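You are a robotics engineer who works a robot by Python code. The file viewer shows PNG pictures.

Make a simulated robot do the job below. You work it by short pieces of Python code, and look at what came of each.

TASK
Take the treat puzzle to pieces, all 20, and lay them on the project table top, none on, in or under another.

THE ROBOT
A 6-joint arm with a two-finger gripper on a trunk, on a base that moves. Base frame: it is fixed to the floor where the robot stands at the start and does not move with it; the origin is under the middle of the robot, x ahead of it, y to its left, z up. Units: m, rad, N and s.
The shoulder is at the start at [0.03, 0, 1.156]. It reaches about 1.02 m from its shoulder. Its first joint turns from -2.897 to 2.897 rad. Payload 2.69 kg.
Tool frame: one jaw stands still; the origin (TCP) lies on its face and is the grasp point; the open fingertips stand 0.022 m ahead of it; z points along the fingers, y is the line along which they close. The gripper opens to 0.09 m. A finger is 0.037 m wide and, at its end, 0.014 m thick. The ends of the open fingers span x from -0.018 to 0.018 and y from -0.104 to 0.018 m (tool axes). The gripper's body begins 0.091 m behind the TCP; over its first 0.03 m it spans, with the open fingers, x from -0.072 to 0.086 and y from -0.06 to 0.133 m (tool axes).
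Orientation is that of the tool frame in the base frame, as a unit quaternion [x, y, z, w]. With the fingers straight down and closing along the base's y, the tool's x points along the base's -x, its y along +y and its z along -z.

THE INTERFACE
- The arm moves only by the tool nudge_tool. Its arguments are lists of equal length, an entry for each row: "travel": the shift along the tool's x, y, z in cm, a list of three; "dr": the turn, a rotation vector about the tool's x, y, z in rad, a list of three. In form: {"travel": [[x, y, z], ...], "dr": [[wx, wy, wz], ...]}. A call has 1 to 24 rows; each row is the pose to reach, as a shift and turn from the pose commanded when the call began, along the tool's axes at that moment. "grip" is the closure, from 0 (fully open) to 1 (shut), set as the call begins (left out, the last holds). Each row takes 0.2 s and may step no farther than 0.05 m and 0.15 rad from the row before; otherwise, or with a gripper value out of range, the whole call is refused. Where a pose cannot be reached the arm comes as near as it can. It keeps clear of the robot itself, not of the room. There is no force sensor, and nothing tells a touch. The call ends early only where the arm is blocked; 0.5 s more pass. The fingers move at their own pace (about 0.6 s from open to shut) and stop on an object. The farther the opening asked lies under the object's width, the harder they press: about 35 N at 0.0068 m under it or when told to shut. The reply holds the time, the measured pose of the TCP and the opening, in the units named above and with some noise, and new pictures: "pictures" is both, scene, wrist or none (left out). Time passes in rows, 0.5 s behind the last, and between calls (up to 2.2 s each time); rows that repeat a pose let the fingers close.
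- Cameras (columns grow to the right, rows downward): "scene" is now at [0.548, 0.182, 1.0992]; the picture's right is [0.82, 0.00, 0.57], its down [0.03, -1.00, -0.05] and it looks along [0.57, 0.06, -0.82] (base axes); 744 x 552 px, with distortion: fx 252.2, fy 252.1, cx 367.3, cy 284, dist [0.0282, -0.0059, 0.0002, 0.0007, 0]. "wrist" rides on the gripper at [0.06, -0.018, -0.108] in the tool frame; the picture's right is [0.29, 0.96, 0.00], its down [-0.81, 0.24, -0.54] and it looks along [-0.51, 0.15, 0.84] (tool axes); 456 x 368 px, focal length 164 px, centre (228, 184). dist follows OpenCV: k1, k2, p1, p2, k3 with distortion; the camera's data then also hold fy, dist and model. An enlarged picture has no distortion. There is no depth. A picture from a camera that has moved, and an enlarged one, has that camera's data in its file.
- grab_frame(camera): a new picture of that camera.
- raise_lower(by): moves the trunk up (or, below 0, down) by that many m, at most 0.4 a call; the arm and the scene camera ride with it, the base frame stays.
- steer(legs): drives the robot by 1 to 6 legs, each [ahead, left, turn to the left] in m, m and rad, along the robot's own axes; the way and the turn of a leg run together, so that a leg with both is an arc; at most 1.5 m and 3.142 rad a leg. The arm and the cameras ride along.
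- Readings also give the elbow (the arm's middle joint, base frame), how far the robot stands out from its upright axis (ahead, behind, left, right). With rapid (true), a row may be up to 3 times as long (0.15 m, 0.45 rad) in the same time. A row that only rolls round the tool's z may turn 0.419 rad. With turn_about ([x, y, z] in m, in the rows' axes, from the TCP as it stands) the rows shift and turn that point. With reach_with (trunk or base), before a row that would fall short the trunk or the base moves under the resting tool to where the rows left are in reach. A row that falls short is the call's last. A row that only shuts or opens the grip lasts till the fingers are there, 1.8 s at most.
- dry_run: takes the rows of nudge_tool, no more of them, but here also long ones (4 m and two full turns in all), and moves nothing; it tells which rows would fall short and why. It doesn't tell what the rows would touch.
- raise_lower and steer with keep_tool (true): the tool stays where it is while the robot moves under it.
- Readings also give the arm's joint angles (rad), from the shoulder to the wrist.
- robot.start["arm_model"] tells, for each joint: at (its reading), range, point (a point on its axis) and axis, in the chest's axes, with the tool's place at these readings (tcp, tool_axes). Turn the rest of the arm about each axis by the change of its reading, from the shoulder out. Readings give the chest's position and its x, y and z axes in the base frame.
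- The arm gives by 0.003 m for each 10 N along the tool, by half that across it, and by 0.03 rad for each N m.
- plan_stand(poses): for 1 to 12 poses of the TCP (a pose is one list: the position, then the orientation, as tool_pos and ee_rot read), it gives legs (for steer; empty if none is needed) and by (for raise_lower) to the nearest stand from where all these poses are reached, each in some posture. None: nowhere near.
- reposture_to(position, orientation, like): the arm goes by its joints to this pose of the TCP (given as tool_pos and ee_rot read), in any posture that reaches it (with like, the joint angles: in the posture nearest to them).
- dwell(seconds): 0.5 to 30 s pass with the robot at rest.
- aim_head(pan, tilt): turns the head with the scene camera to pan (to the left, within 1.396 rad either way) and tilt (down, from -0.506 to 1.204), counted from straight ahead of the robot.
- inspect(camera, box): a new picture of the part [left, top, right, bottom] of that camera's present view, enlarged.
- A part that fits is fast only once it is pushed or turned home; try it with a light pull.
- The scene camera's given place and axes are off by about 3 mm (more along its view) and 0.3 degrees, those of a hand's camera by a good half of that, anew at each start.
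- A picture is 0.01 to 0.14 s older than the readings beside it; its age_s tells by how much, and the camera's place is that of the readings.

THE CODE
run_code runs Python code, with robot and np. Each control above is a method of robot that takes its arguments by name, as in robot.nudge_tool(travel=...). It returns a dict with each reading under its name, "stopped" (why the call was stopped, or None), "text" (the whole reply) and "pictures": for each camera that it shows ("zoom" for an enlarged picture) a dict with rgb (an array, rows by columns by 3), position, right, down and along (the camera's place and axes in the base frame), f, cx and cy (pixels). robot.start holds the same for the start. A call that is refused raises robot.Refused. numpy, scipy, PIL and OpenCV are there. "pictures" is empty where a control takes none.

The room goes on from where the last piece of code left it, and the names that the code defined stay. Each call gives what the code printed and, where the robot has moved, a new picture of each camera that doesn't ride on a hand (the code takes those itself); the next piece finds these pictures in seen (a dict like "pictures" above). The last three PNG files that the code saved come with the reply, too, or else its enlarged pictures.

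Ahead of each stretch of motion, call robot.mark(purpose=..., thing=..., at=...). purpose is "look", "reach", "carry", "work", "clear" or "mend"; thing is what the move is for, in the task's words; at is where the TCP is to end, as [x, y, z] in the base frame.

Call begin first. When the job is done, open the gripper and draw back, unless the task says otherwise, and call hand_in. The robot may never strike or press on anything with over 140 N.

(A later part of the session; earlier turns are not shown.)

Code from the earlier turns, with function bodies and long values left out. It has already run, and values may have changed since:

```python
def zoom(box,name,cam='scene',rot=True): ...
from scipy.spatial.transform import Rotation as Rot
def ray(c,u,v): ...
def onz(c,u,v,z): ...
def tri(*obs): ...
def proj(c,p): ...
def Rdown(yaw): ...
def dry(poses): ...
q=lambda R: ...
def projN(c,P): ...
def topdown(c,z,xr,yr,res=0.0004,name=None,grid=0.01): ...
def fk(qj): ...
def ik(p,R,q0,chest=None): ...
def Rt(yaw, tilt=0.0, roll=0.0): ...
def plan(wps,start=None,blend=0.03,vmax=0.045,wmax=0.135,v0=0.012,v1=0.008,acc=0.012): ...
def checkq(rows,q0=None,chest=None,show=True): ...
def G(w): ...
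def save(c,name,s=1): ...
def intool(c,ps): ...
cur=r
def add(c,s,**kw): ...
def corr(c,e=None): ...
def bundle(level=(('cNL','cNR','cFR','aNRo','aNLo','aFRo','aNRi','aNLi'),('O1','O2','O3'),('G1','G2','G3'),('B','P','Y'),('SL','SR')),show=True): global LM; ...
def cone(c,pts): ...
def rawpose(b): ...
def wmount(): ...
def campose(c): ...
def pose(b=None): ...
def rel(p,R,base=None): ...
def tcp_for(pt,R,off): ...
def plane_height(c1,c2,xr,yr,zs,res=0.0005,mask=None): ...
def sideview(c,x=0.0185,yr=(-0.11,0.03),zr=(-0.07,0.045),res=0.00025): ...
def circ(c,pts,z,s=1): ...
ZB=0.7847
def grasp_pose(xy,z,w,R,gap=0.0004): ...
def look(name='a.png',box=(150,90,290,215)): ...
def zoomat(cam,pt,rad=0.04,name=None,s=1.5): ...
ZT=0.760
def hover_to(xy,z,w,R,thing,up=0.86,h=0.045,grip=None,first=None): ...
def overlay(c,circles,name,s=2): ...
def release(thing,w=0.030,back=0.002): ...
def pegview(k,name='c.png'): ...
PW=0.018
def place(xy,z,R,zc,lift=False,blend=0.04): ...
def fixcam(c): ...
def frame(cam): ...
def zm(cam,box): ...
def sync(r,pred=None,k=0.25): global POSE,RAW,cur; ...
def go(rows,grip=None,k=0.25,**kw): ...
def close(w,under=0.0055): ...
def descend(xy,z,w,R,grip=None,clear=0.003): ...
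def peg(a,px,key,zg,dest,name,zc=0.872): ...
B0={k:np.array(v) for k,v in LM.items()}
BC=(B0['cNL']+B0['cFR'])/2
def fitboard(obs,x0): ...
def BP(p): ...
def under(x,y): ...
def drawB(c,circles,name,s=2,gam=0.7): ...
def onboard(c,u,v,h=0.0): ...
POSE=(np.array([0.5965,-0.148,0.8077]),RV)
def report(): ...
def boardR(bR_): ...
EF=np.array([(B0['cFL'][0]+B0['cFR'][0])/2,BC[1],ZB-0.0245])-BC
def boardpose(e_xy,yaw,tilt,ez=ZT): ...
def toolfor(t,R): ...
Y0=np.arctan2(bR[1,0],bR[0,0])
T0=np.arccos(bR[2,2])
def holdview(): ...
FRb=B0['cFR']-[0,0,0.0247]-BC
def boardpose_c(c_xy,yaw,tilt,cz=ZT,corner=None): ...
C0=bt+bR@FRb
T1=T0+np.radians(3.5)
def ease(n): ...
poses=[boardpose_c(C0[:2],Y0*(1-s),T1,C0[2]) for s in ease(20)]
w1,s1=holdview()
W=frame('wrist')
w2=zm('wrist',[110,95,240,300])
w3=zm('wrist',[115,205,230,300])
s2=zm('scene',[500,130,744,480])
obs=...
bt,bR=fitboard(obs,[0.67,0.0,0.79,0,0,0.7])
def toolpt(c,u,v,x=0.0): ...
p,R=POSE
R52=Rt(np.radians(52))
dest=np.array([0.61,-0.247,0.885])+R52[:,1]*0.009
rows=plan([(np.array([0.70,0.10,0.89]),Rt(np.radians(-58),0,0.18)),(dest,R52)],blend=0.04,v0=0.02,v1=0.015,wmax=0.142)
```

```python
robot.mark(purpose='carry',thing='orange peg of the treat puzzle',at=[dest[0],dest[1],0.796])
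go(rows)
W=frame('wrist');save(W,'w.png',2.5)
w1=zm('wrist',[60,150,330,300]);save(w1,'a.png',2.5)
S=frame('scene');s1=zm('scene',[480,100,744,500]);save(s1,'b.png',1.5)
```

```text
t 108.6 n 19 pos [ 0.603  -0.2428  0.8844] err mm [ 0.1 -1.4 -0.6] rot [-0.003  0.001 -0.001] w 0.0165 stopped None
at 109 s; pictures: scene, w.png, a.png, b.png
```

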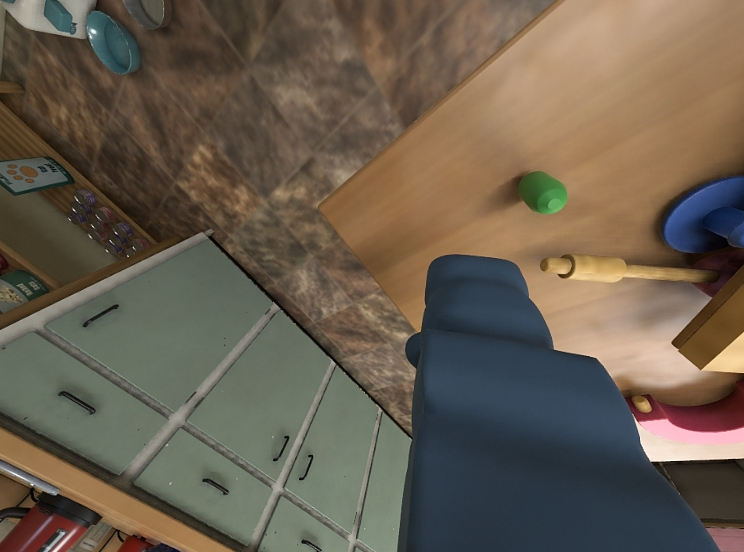

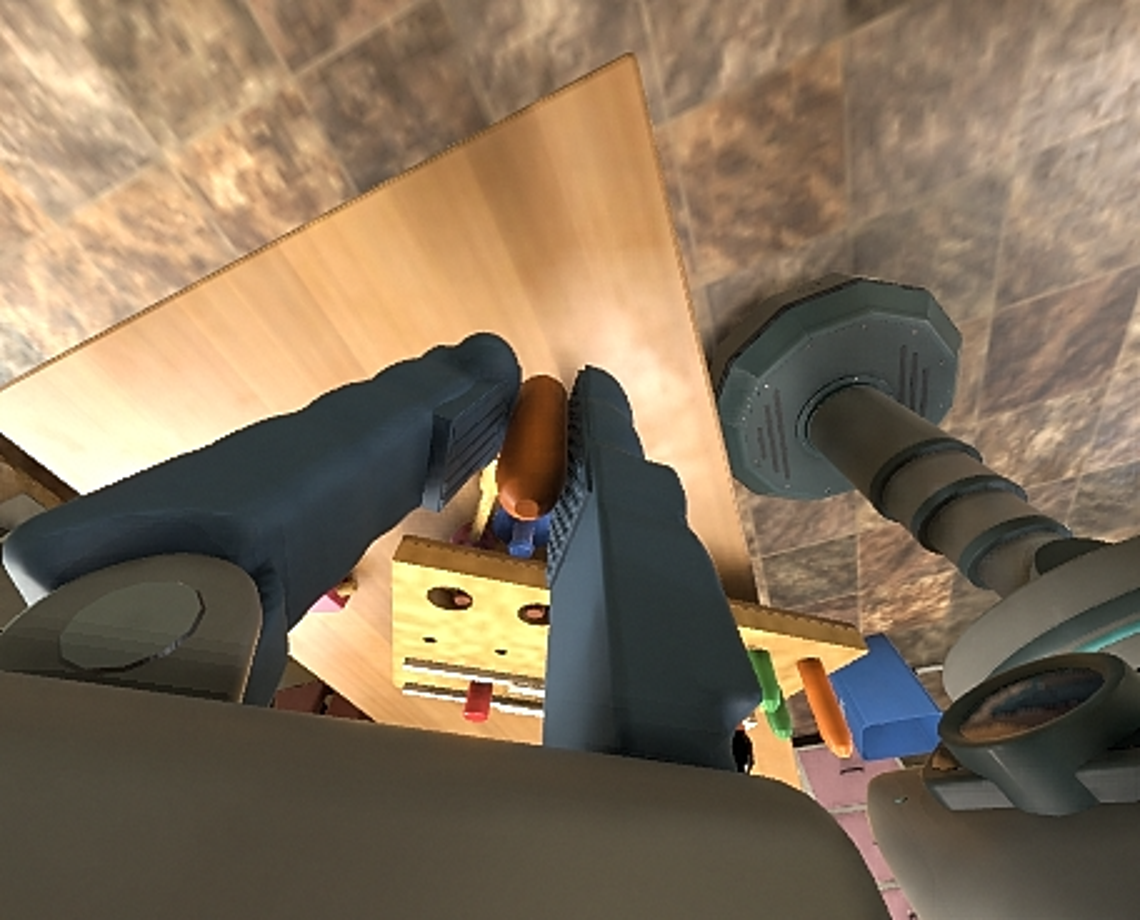

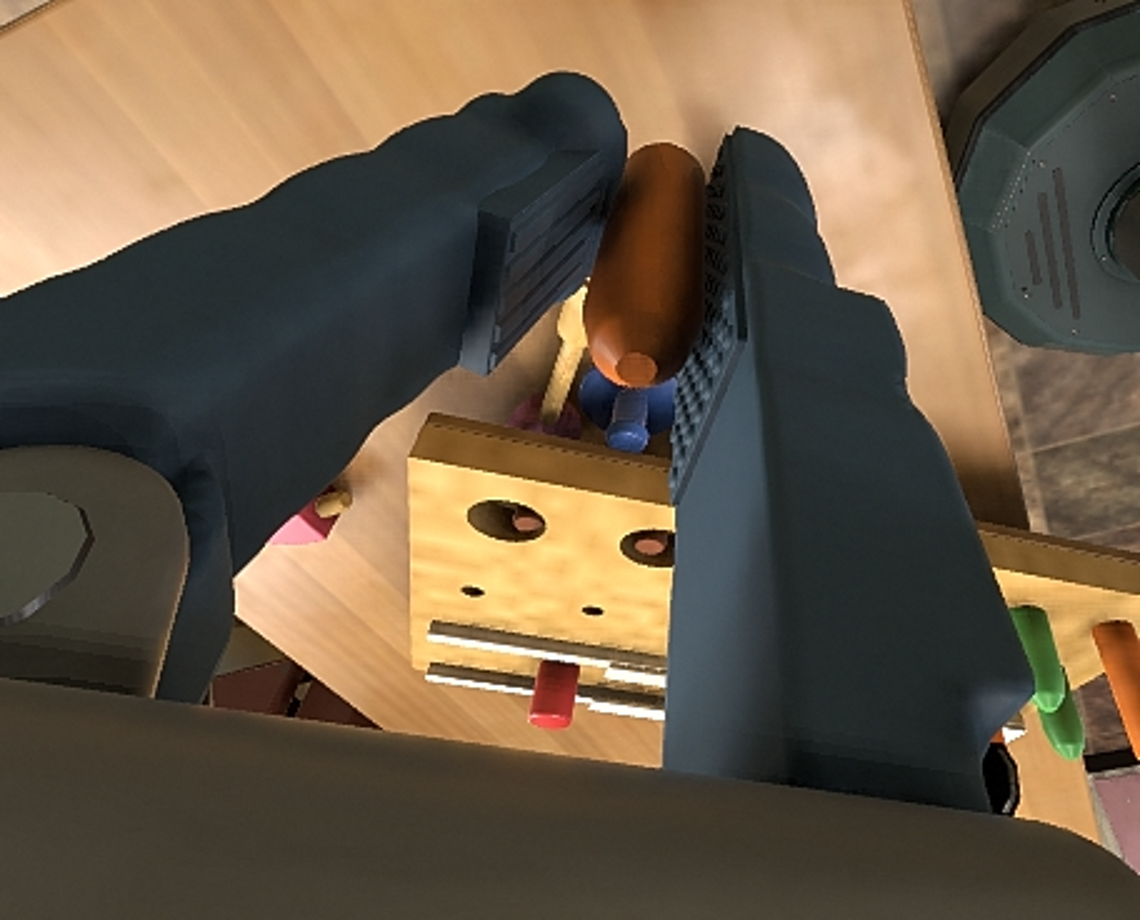

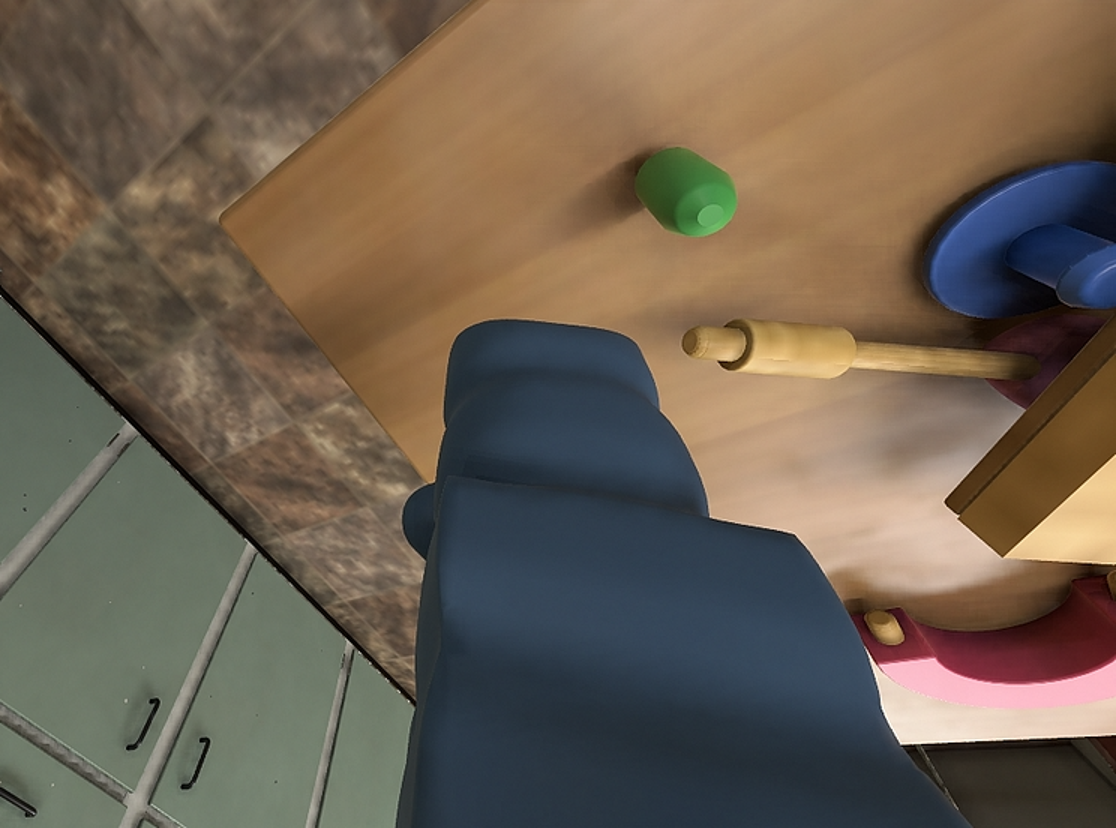

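```python
print('lid top',tri((corr(w1),627/2.5,438/2.5),(corr(s1),1115/1.5,283/1.5)))
print('lid flange',circ(s1,[(923,270),(940,225),(1000,182),(1090,161),(940,305),(985,318)],0.768,1.5))
print('stud tip',onz(corr(s1),692/1.5,343/1.5,0.767),'stick at ball',onz(corr(s1),1030/1.5,366/1.5,0.775),tri((corr(w1),548/2.5,420/2.5),(corr(s1),1030/1.5,366/1.5)))
print('green',onz(corr(s1),710/1.5,217/1.5,0.8107))
obs=[(w1,2.5,'cNR',(408,457)),(w1,2.5,'wB',(507,521)),(w1,2.5,'hole',(472,591)),(w1,2.5,'hA1',(592,610)),(w1,2.5,'cFR',(413,668)),(w1,2.5,'Rd',(551,720)),(W,2.5,'cNL',(866,650)),(s1,1.5,'cNR',(1003,556))]
bt,bR=fitboard(obs,np.r_[bt,Rot.from_matrix(bR).as_rotvec()]);report()
for k in ('G1','O1','O3','G2'): print(k,BP(k))
```

```text
lid top (array([ 0.6855, -0.1212,  0.7904]), [0.0012, 0.0012])
lid flange (array([ 0.6827, -0.1222]), np.float64(0.02313700822076248))
stud tip [ 0.6727 -0.2059  0.767 ] stick at ball [ 0.7204 -0.1304  0.775 ] (array([ 0.7195, -0.1309,  0.7754]), [0.0004, 0.0004])
green [ 0.6106 -0.1933  0.8107]
res [[-0.1, 0.9], [-0.2, 0.7], [0.3, 0.3], [0.1, 0.4], [0.6, -0.2], [-0.0, -0.1], [-0.7, 0.1], [-0.5, -0.2]]
[0.6776 0.0228 0.7978] n [0.0962 0.1234 0.9877] tilt deg 9.001635771618476 yaw 52.9869063457836
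cNL [0.4793 0.0411 0.8148] bottom [0.477  0.0381 0.7906]
cNR [ 0.7521 -0.1621  0.8136] bottom [ 0.7498 -0.1652  0.7894]
cFL [0.603  0.2077 0.782 ] bottom [0.6007 0.2047 0.7578]
cFR [0.8758 0.0045 0.7808] bottom [0.8734 0.0015 0.7566]
G1 [0.5586 0.0275 0.8473]
O1 [0.5253 0.0566 0.8691]
O3 [0.5917 0.0713 0.861 ]
G2 [0.5539 0.095  0.8394]
at 109 s; pictures: none, as the robot has not moved
```

```python
p,R=POSE
go(plan([([p[0],p[1],0.808],R52),([p[0],p[1],0.7962],R52,0.007)],blend=0.005,v0=0.012,v1=0.003))
a=look('a.png',(150,90,290,240))
release('orange peg of the treat puzzle',w=0.030,back=0.0035)
b=look('b.png',(150,90,290,240))
```

```text
t 109.9 n 5 pos [ 0.6033 -0.2415  0.7954] err mm [ 0.4  0.3 -0.8] rot [-0.002  0.002 -0.004] w 0.0165 stopped None
t 111.1 n 2 pos [ 0.6016 -0.2391  0.7948] err mm [ 1.4  0.5 -1.3] rot [ 0.     0.001 -0.004] w 0.0303 stopped None
at 111 s; pictures: scene, a.png, b.png
```

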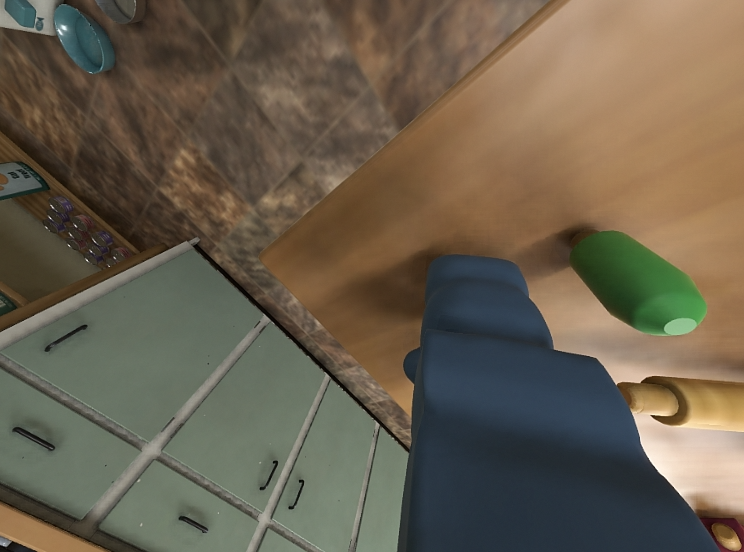

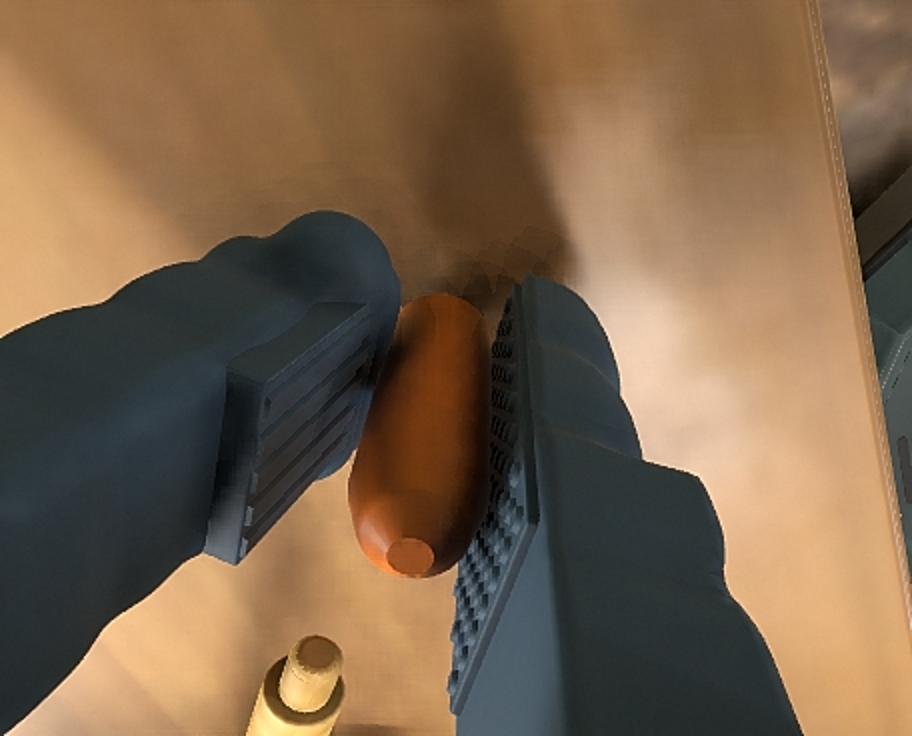

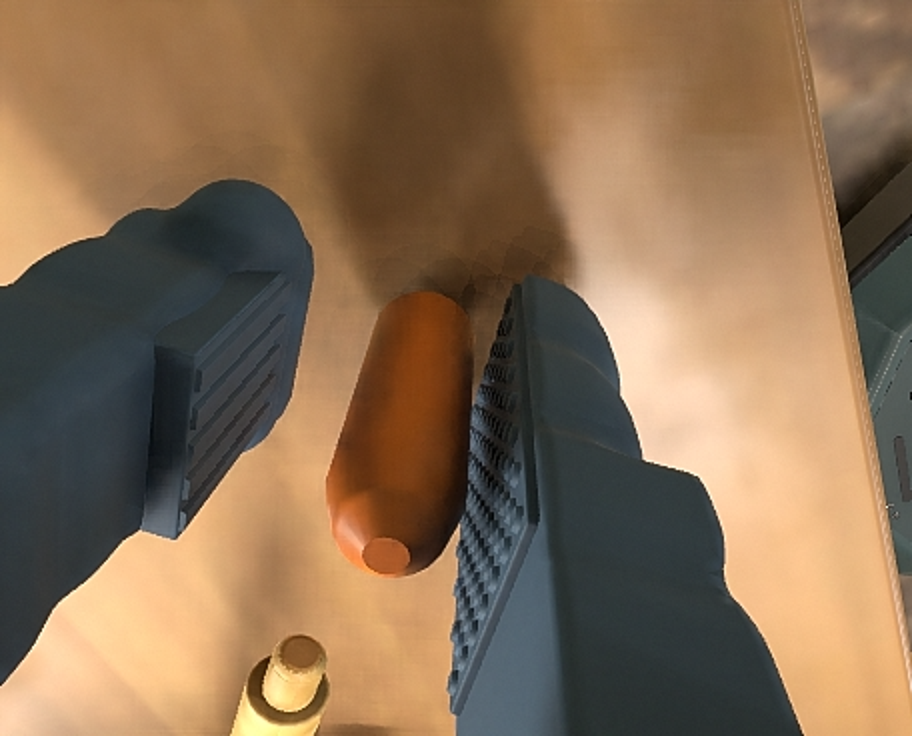

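```python
def pegpose(key,along,h=0.026,mid=None):
    R=bR@Rt(along+0.006);c=B0[key][:2] if mid is None else mid
    return BP(np.r_[c,ZB+h])+R[:,1]*0.0094,R
def pegshot(key,name='a.png'):
    w=zoomat('wrist',BP(B0[key]-[0,0,0.015]),0.045)
    ks=[k for k in('G1','O3','O1','G2') if k in LEFT]
    drawB(w,[(*B0[k][:2],ZB,0.009) for k in ks]+[(*B0[k],0.003) for k in ks]+[(*B0['h'+k],0.005) for k in('G3','O2','G1','O3','O1','G2') if k not in LEFT],name,2.5,0.85)
    return w
LEFT=['G1','O3','O1','G2']
tg,Rh=pegpose('G1',0);hov=tg+Rh[:,1]*0.003-Rh[:,2]*0.066
p,R=POSE
rows=plan([([p[0],p[1],0.90],R),(hov+[0.003,-0.02,0.012],Rh),(hov,Rh)],blend=[0.025,0.02],v0=0.008);checkq(rows);print(hov)
robot.mark(purpose='reach',thing='green peg of the treat puzzle',at=tg.tolist())
go(rows)
w1=pegshot('G1');W=frame('wrist');save(W,'w.png',2);S=frame('scene')
```

```text
n 12 max step 0.158 
 min [ 0.5219  0.5816  0.      1.3125 -0.3971  0.42   -1.8248  0.    ] 
 max [ 0.9245  1.1059  0.      2.1838 -0.0038  0.8027 -1.0826  0.    ] 
 end [ 0.5219  0.5882  0.      2.1838 -0.3971  0.42   -1.0826  0.    ]
[0.5538 0.0416 0.9008]
t 114.0 n 12 pos [0.5534 0.0452 0.903 ] err mm [-0.4  3.7  2.2] rot [-0.003 -0.001  0.006] w 0.0303 stopped None
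at 114 s; pictures: scene, a.png, w.png
```

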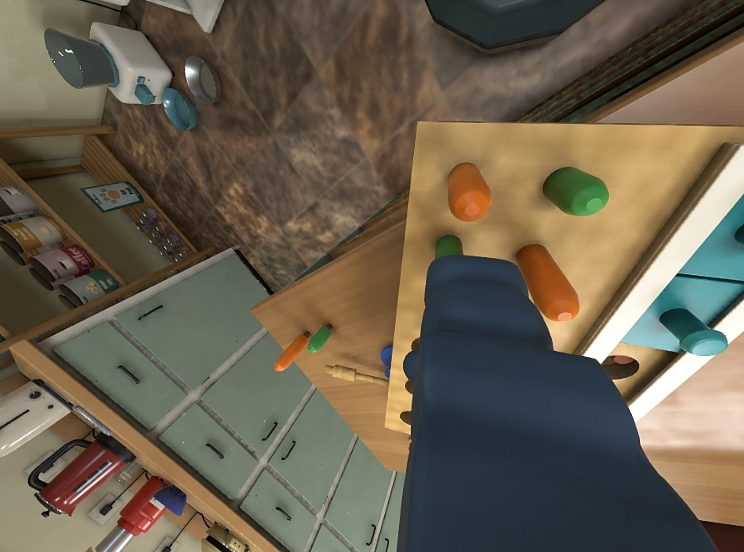

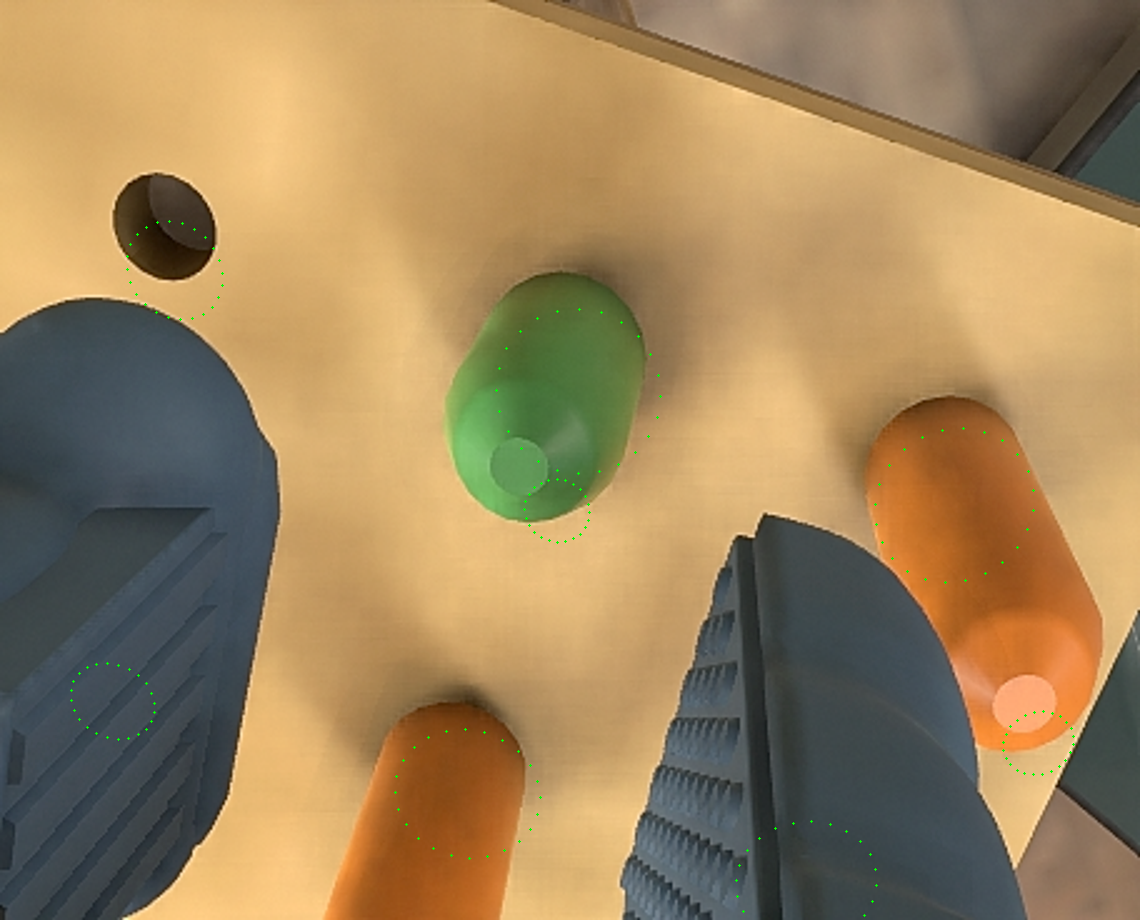

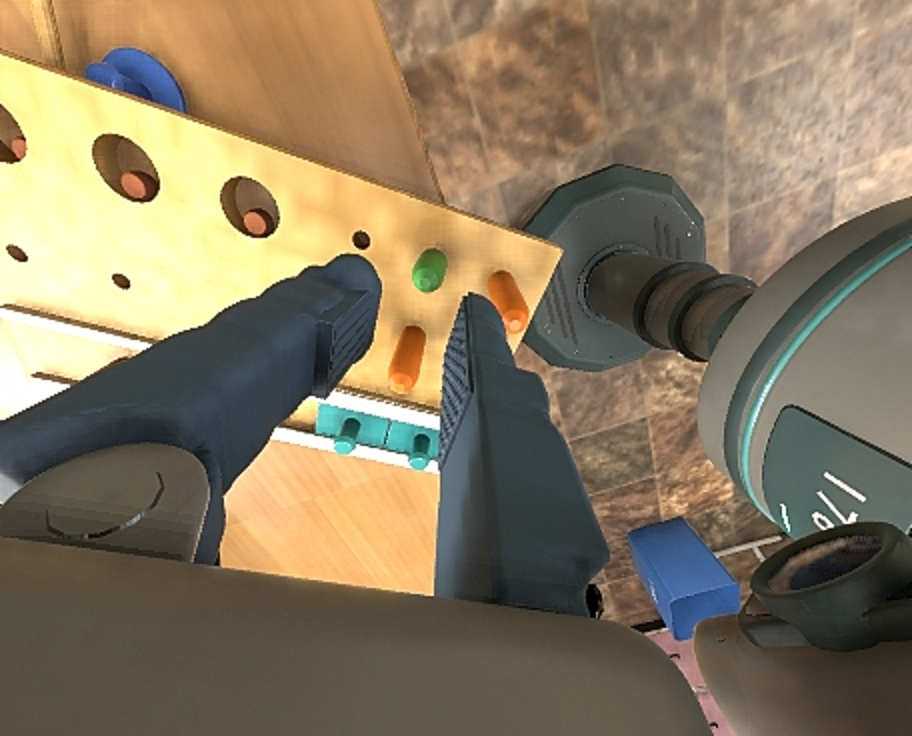

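```python
obs=[(w1,2.5,'hO2',(165,226)),(w1,2.5,'O1',(1025,703)),(W,2,'cNL',(563,248)),(W,2,'wY',(250,207)),(W,2,'wP',(126,168)),(W,2,'hA2',(121,281)),(W,2,'hA1',(17,253)),(W,2,'O3',(401,385)),(S,1,'cNL',(417,122)),(S,1,'O1',(471,210)),(S,1,'G2',(594,203)),(S,1,'O3',(566,316)),(S,1,'cNR',(385,428))]
bt,bR=fitboard(obs,np.r_[bt,Rot.from_matrix(bR).as_rotvec()]);report()
def grip_peg(key,along,w,px,s=2.5,under=0.007):
    top=onboard(w,px[0]/s,px[1]/s,B0[key][2]-ZB);print('top offset mm',((top-B0[key])*1000).round(1))
    fr=0.026/(B0[key][2]-ZB)
    tg,R=pegpose(key,along,mid=B0[key][:2]+max(fr,0.7)*(top-B0[key])[:2])
    go(plan([(tg+R[:,1]*0.003-R[:,2]*0.010,R),(tg,R)],blend=0.005,v1=0.004,acc=0.008),k=0.1)
    go([POSE]*2,grip=G(PW-under),k=0.1)
grip_peg('G1',0,w1,(519,466))
GP=bR.T@(POSE[0]-bt);GR=bR.T@POSE[1]
E0=bt+bR@EF;Y0=np.arctan2(bR[1,0],bR[0,0]);T0=np.arccos(bR[2,2]);print(E0,Y0,T0)
before=zm('wrist',[100,60,320,240]);save(before,'b.png',2)
robot.mark(purpose='mend',thing='board of the treat puzzle, lifted off the ball by the green peg',at=toolfor(*boardpose(E0[:2],Y0,T0+np.radians(2.8),E0[2]))[0].tolist())
go([toolfor(*boardpose(E0[:2],Y0,T0+np.radians(d),E0[2])) for d in (1.0,2.2,2.8)],k=0.1)
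after=zm('wrist',[100,60,320,240]);save(after,'c.png',2)
```

```text
res [[-0.6, -0.8], [1.9, 0.1], [-0.0, 1.6], [0.5, 0.2], [-0.4, -0.7], [59.8, 16.2], [50.2, 13.5], [-0.2, 1.1], [2.2, 2.1], [1.1, 0.5], [-0.7, 3.5], [-1.0, -1.1], [-1.4, 0.2]]
[0.6772 0.0165 0.7986] n [0.0882 0.1193 0.9889] tilt deg 8.535585495079378 yaw 51.79849461266618
cNL [0.4792 0.0387 0.8136] bottom [0.4771 0.0358 0.7894]
cNR [ 0.748  -0.1699  0.8148] bottom [ 0.7458 -0.1728  0.7906]
cFL [0.6065 0.2029 0.7825] bottom [0.6043 0.2    0.7583]
cFR [ 0.8752 -0.0057  0.7837] bottom [ 0.8731 -0.0086  0.7594]
top offset mm [ 0.9 -2.5 -0.1]
t 115.5 n 5 pos [0.5487 0.0274 0.8349] err mm [-2.4  0.2 -0.1] rot [ 0.006  0.001 -0.001] w 0.0303 stopped None
t 116.3 n 2 pos [0.5495 0.0284 0.8353] err mm [-1.4  1.1  0.3] rot [ 0.002 -0.002  0.   ] w 0.0163 stopped None
[0.7393 0.0952 0.7589] 0.9040542785675698 0.1489740704746054
t 117.1 n 3 pos [0.5516 0.0292 0.841 ] err mm [-1.8 -1.2 -2.6] rot [ 0.006  0.006 -0.003] w 0.0163 stopped None
at 117 s; pictures: scene, b.png, c.png
```

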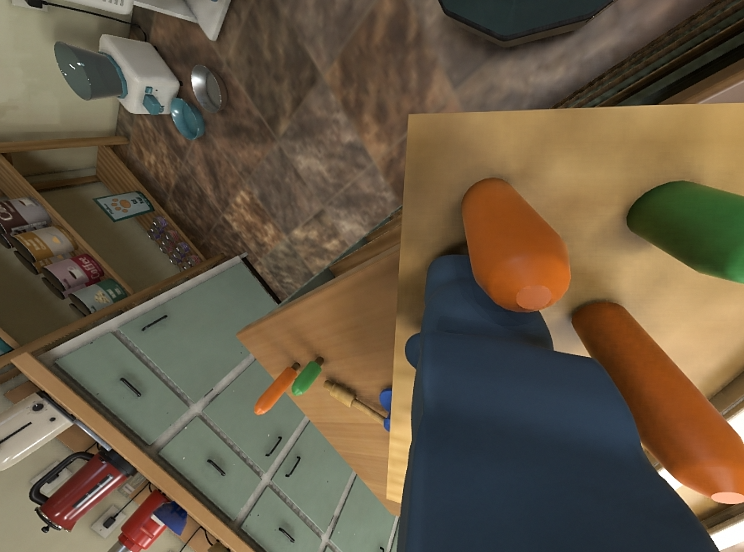

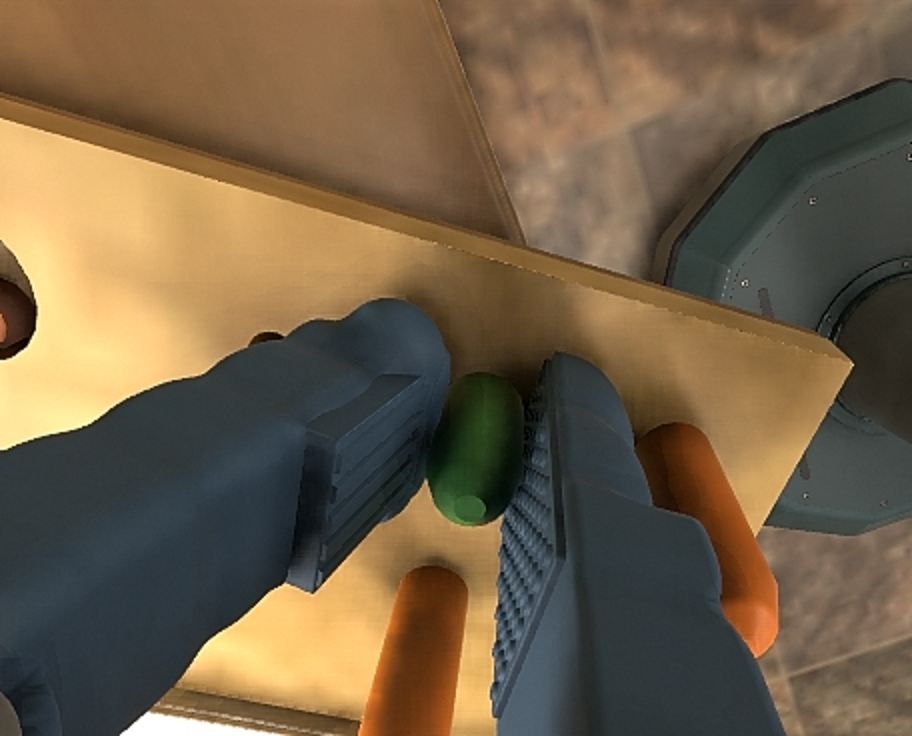

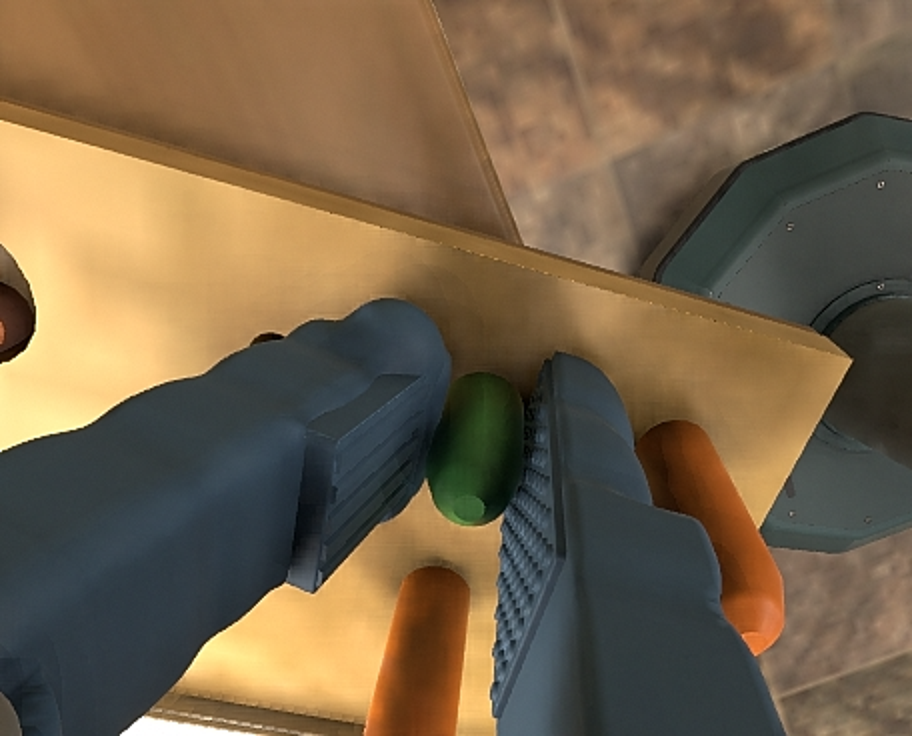

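```python
T1=T0+np.radians(3.0);bt,bR=boardpose(E0[:2],Y0,T0+np.radians(2.8),E0[2]);C0=bt+bR@FRb
poses=[]
for s in ease(15):
    y=Y0*(1-s);t=T1*np.clip((np.degrees(y)-1)/(26-1),0,1)
    poses.append(boardpose_c(C0[:2],y,t,C0[2]+s*0.002))
rows=[toolfor(*b_) for b_ in poses];checkq(rows);print(rows[-1][0])
robot.mark(purpose='mend',thing='board of the treat puzzle, set flat on the free table',at=rows[-1][0].tolist())
go(rows,k=0.1)
bt,bR=poses[-1]
W=frame('wrist');S=frame('scene');drawB(W,[(*B0[k][:2],ZB,0.009) for k in('G1','O3','O1','G2')]+[(*B0[k],0.016) for k in('wY','wP','wB')],'w.png',2.5,1)
```

```text
n 15 max step 0.073 
 min [ 0.0422  0.7348  0.      1.96   -0.6125  0.3128 -0.8121  0.    ] 
 max [ 0.5108  0.8588  0.      2.1588 -0.0042  0.4527 -0.0419  0.    ] 
 end [ 0.0422  0.8588  0.      1.96   -0.0042  0.3223 -0.0419  0.    ]
[0.6926 0.2666 0.8114]
LARGE ERROR
t 120.4 n 15 pos [0.6909 0.2631 0.8216] err mm [-1.6 -3.4 10.1] rot [-0.008 -0.001 -0.008] w 0.0163 stopped None
at 120 s; pictures: scene, w.png
```

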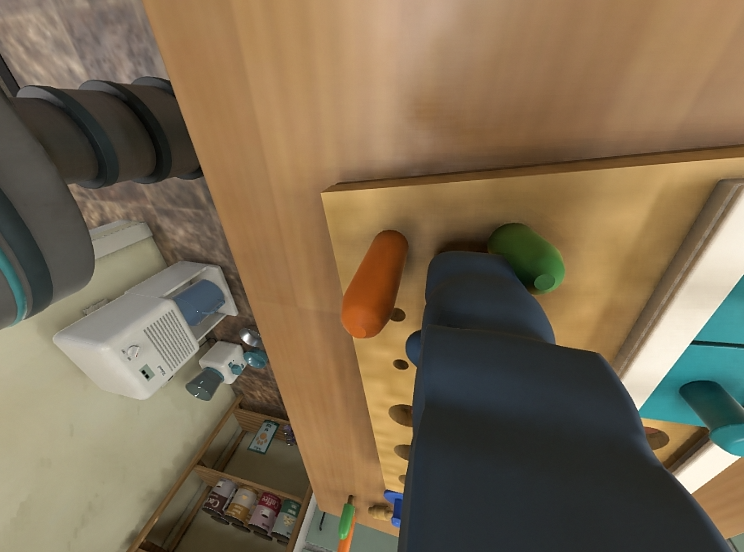

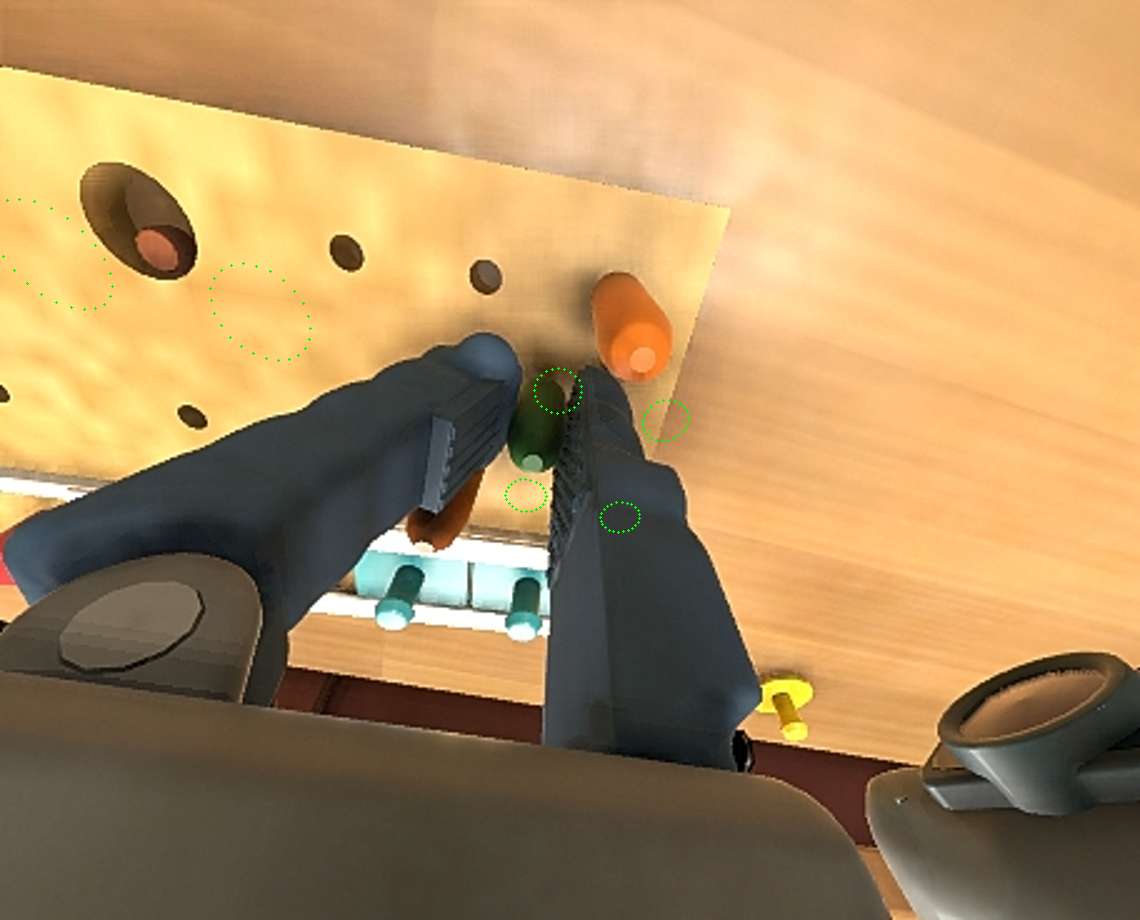

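```python
obs=[(W,2.5,'cNL',(731,208)),(W,2.5,'hG1',(485,277)),(W,2.5,'hO2',(346,253)),(W,2.5,'wY',(139,221)),(W,2.5,'hA2',(192,416)),(W,2.5,'O1',(642,358)),(S,1,'cNL',(321,192)),(S,1,'hG1',(398,315)),(S,1,'hO2',(400,364)),(S,1,'G2',(544,282))]
bt,bR=fitboard(obs,np.r_[bt,0,0,0.14]);report()
for k in ('O1','O3','G2'): print(k,BP(k),POSE[1].T@(BP(k)-POSE[0]))
print(onboard(W,424/2.5,546/2.5,0.06)-B0['O3'],onboard(W,394/2.5,620/2.5,0.031),onboard(W,522/2.5,632/2.5,0.031))
w=zm('wrist',[150,130,250,240]);save(w,'a.png',2.5)
s=zm('scene',[320,440,430,552]);save(s,'b.png',1.5)
```

```text
res [[-1.0, 2.0], [2.9, 0.0], [2.6, -0.0], [0.2, 0.8], [2.0, -0.6], [5.4, 6.3], [5.2, 3.8], [-1.8, -0.1], [-0.6, 2.7], [-12.2, 0.8]]
[0.746  0.1381 0.7831] n [0.0601 0.0679 0.9959] tilt deg 5.2037734353501595 yaw 6.457571617172376
cNL [0.6211 0.294  0.78  ] bottom [0.6196 0.2923 0.7556]
cNR [ 0.6628 -0.043   0.8005] bottom [ 0.6613 -0.0447  0.7761]
cFL [0.8292 0.3191 0.7658] bottom [0.8277 0.3175 0.7414]
cFR [ 0.8709 -0.0179  0.7863] bottom [ 0.8694 -0.0196  0.7619]
O1 [0.6587 0.2745 0.8393] [ 0.0322  0.0112 -0.0179]
O3 [0.7158 0.2367 0.8386] [-0.0249 -0.0266 -0.0168]
G2 [0.7088 0.2792 0.814 ] [-0.0178  0.0161  0.0075]
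[ 0.0149 -0.01   -0.0001] [0.8629 0.2831 0.8156] [0.8669 0.3461 0.8156]
at 120 s; pictures: a.png, b.png
```

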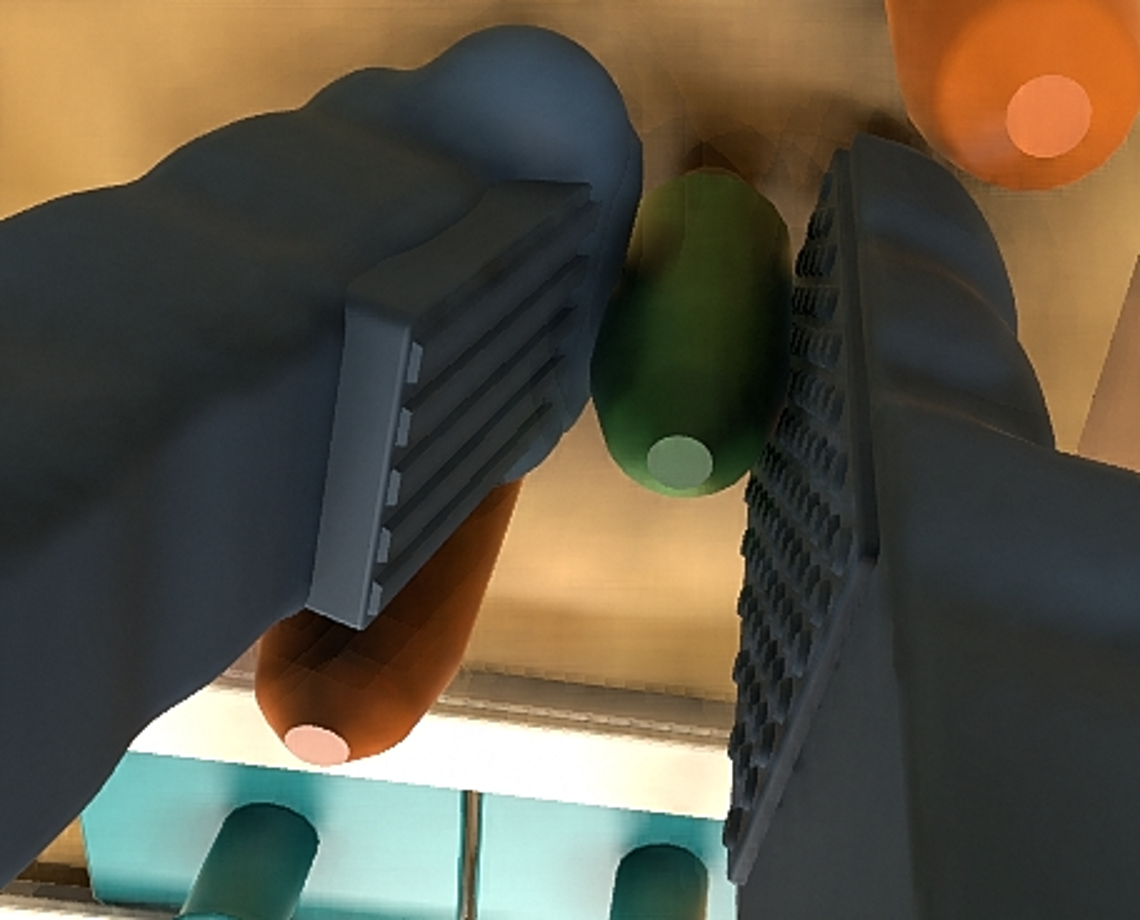

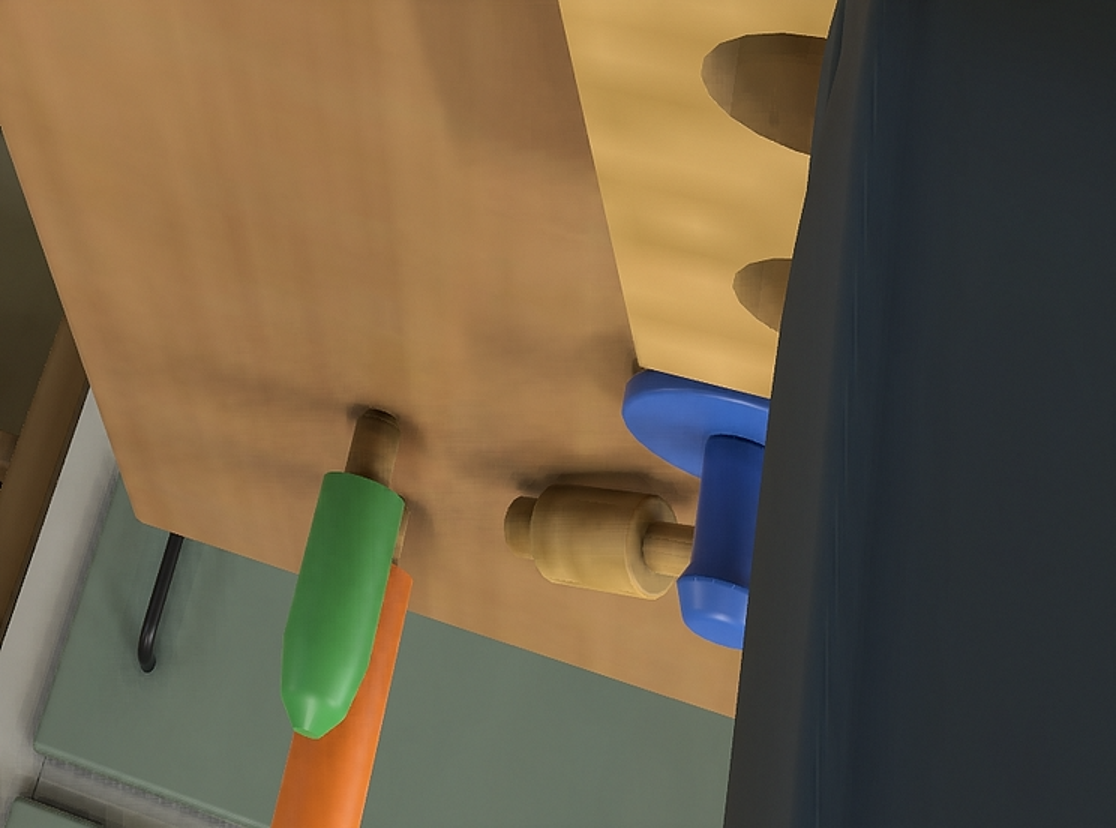

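```python
POSE=rows[-1]   # the pose last commanded
p,R=POSE
robot.mark(purpose='carry',thing='green peg of the treat puzzle',at=[0.60,-0.14,0.797])
go(plan([(p+[-0.001,-0.001,0.013],R,0.007),(p+[-0.004,-0.001,0.022],R,0.01),(p+[-0.004,-0.001,0.085],R,0.025)],blend=0.004,v0=0.005,v1=0.015),k=0.5)
W=frame('wrist');S=frame('scene');save(W,'w.png',2.5)
w=zm('wrist',[140,90,290,230]);save(w,'a.png',2.5);save(S,'s.png',1.5)
```

```text
t 122.2 n 6 pos [0.6884 0.2654 0.8964] err mm [-0.2 -0.2 -0. ] rot [ 0.005 -0.003  0.002] w 0.0163 stopped None
at 122 s; pictures: scene, w.png, a.png, s.png
```

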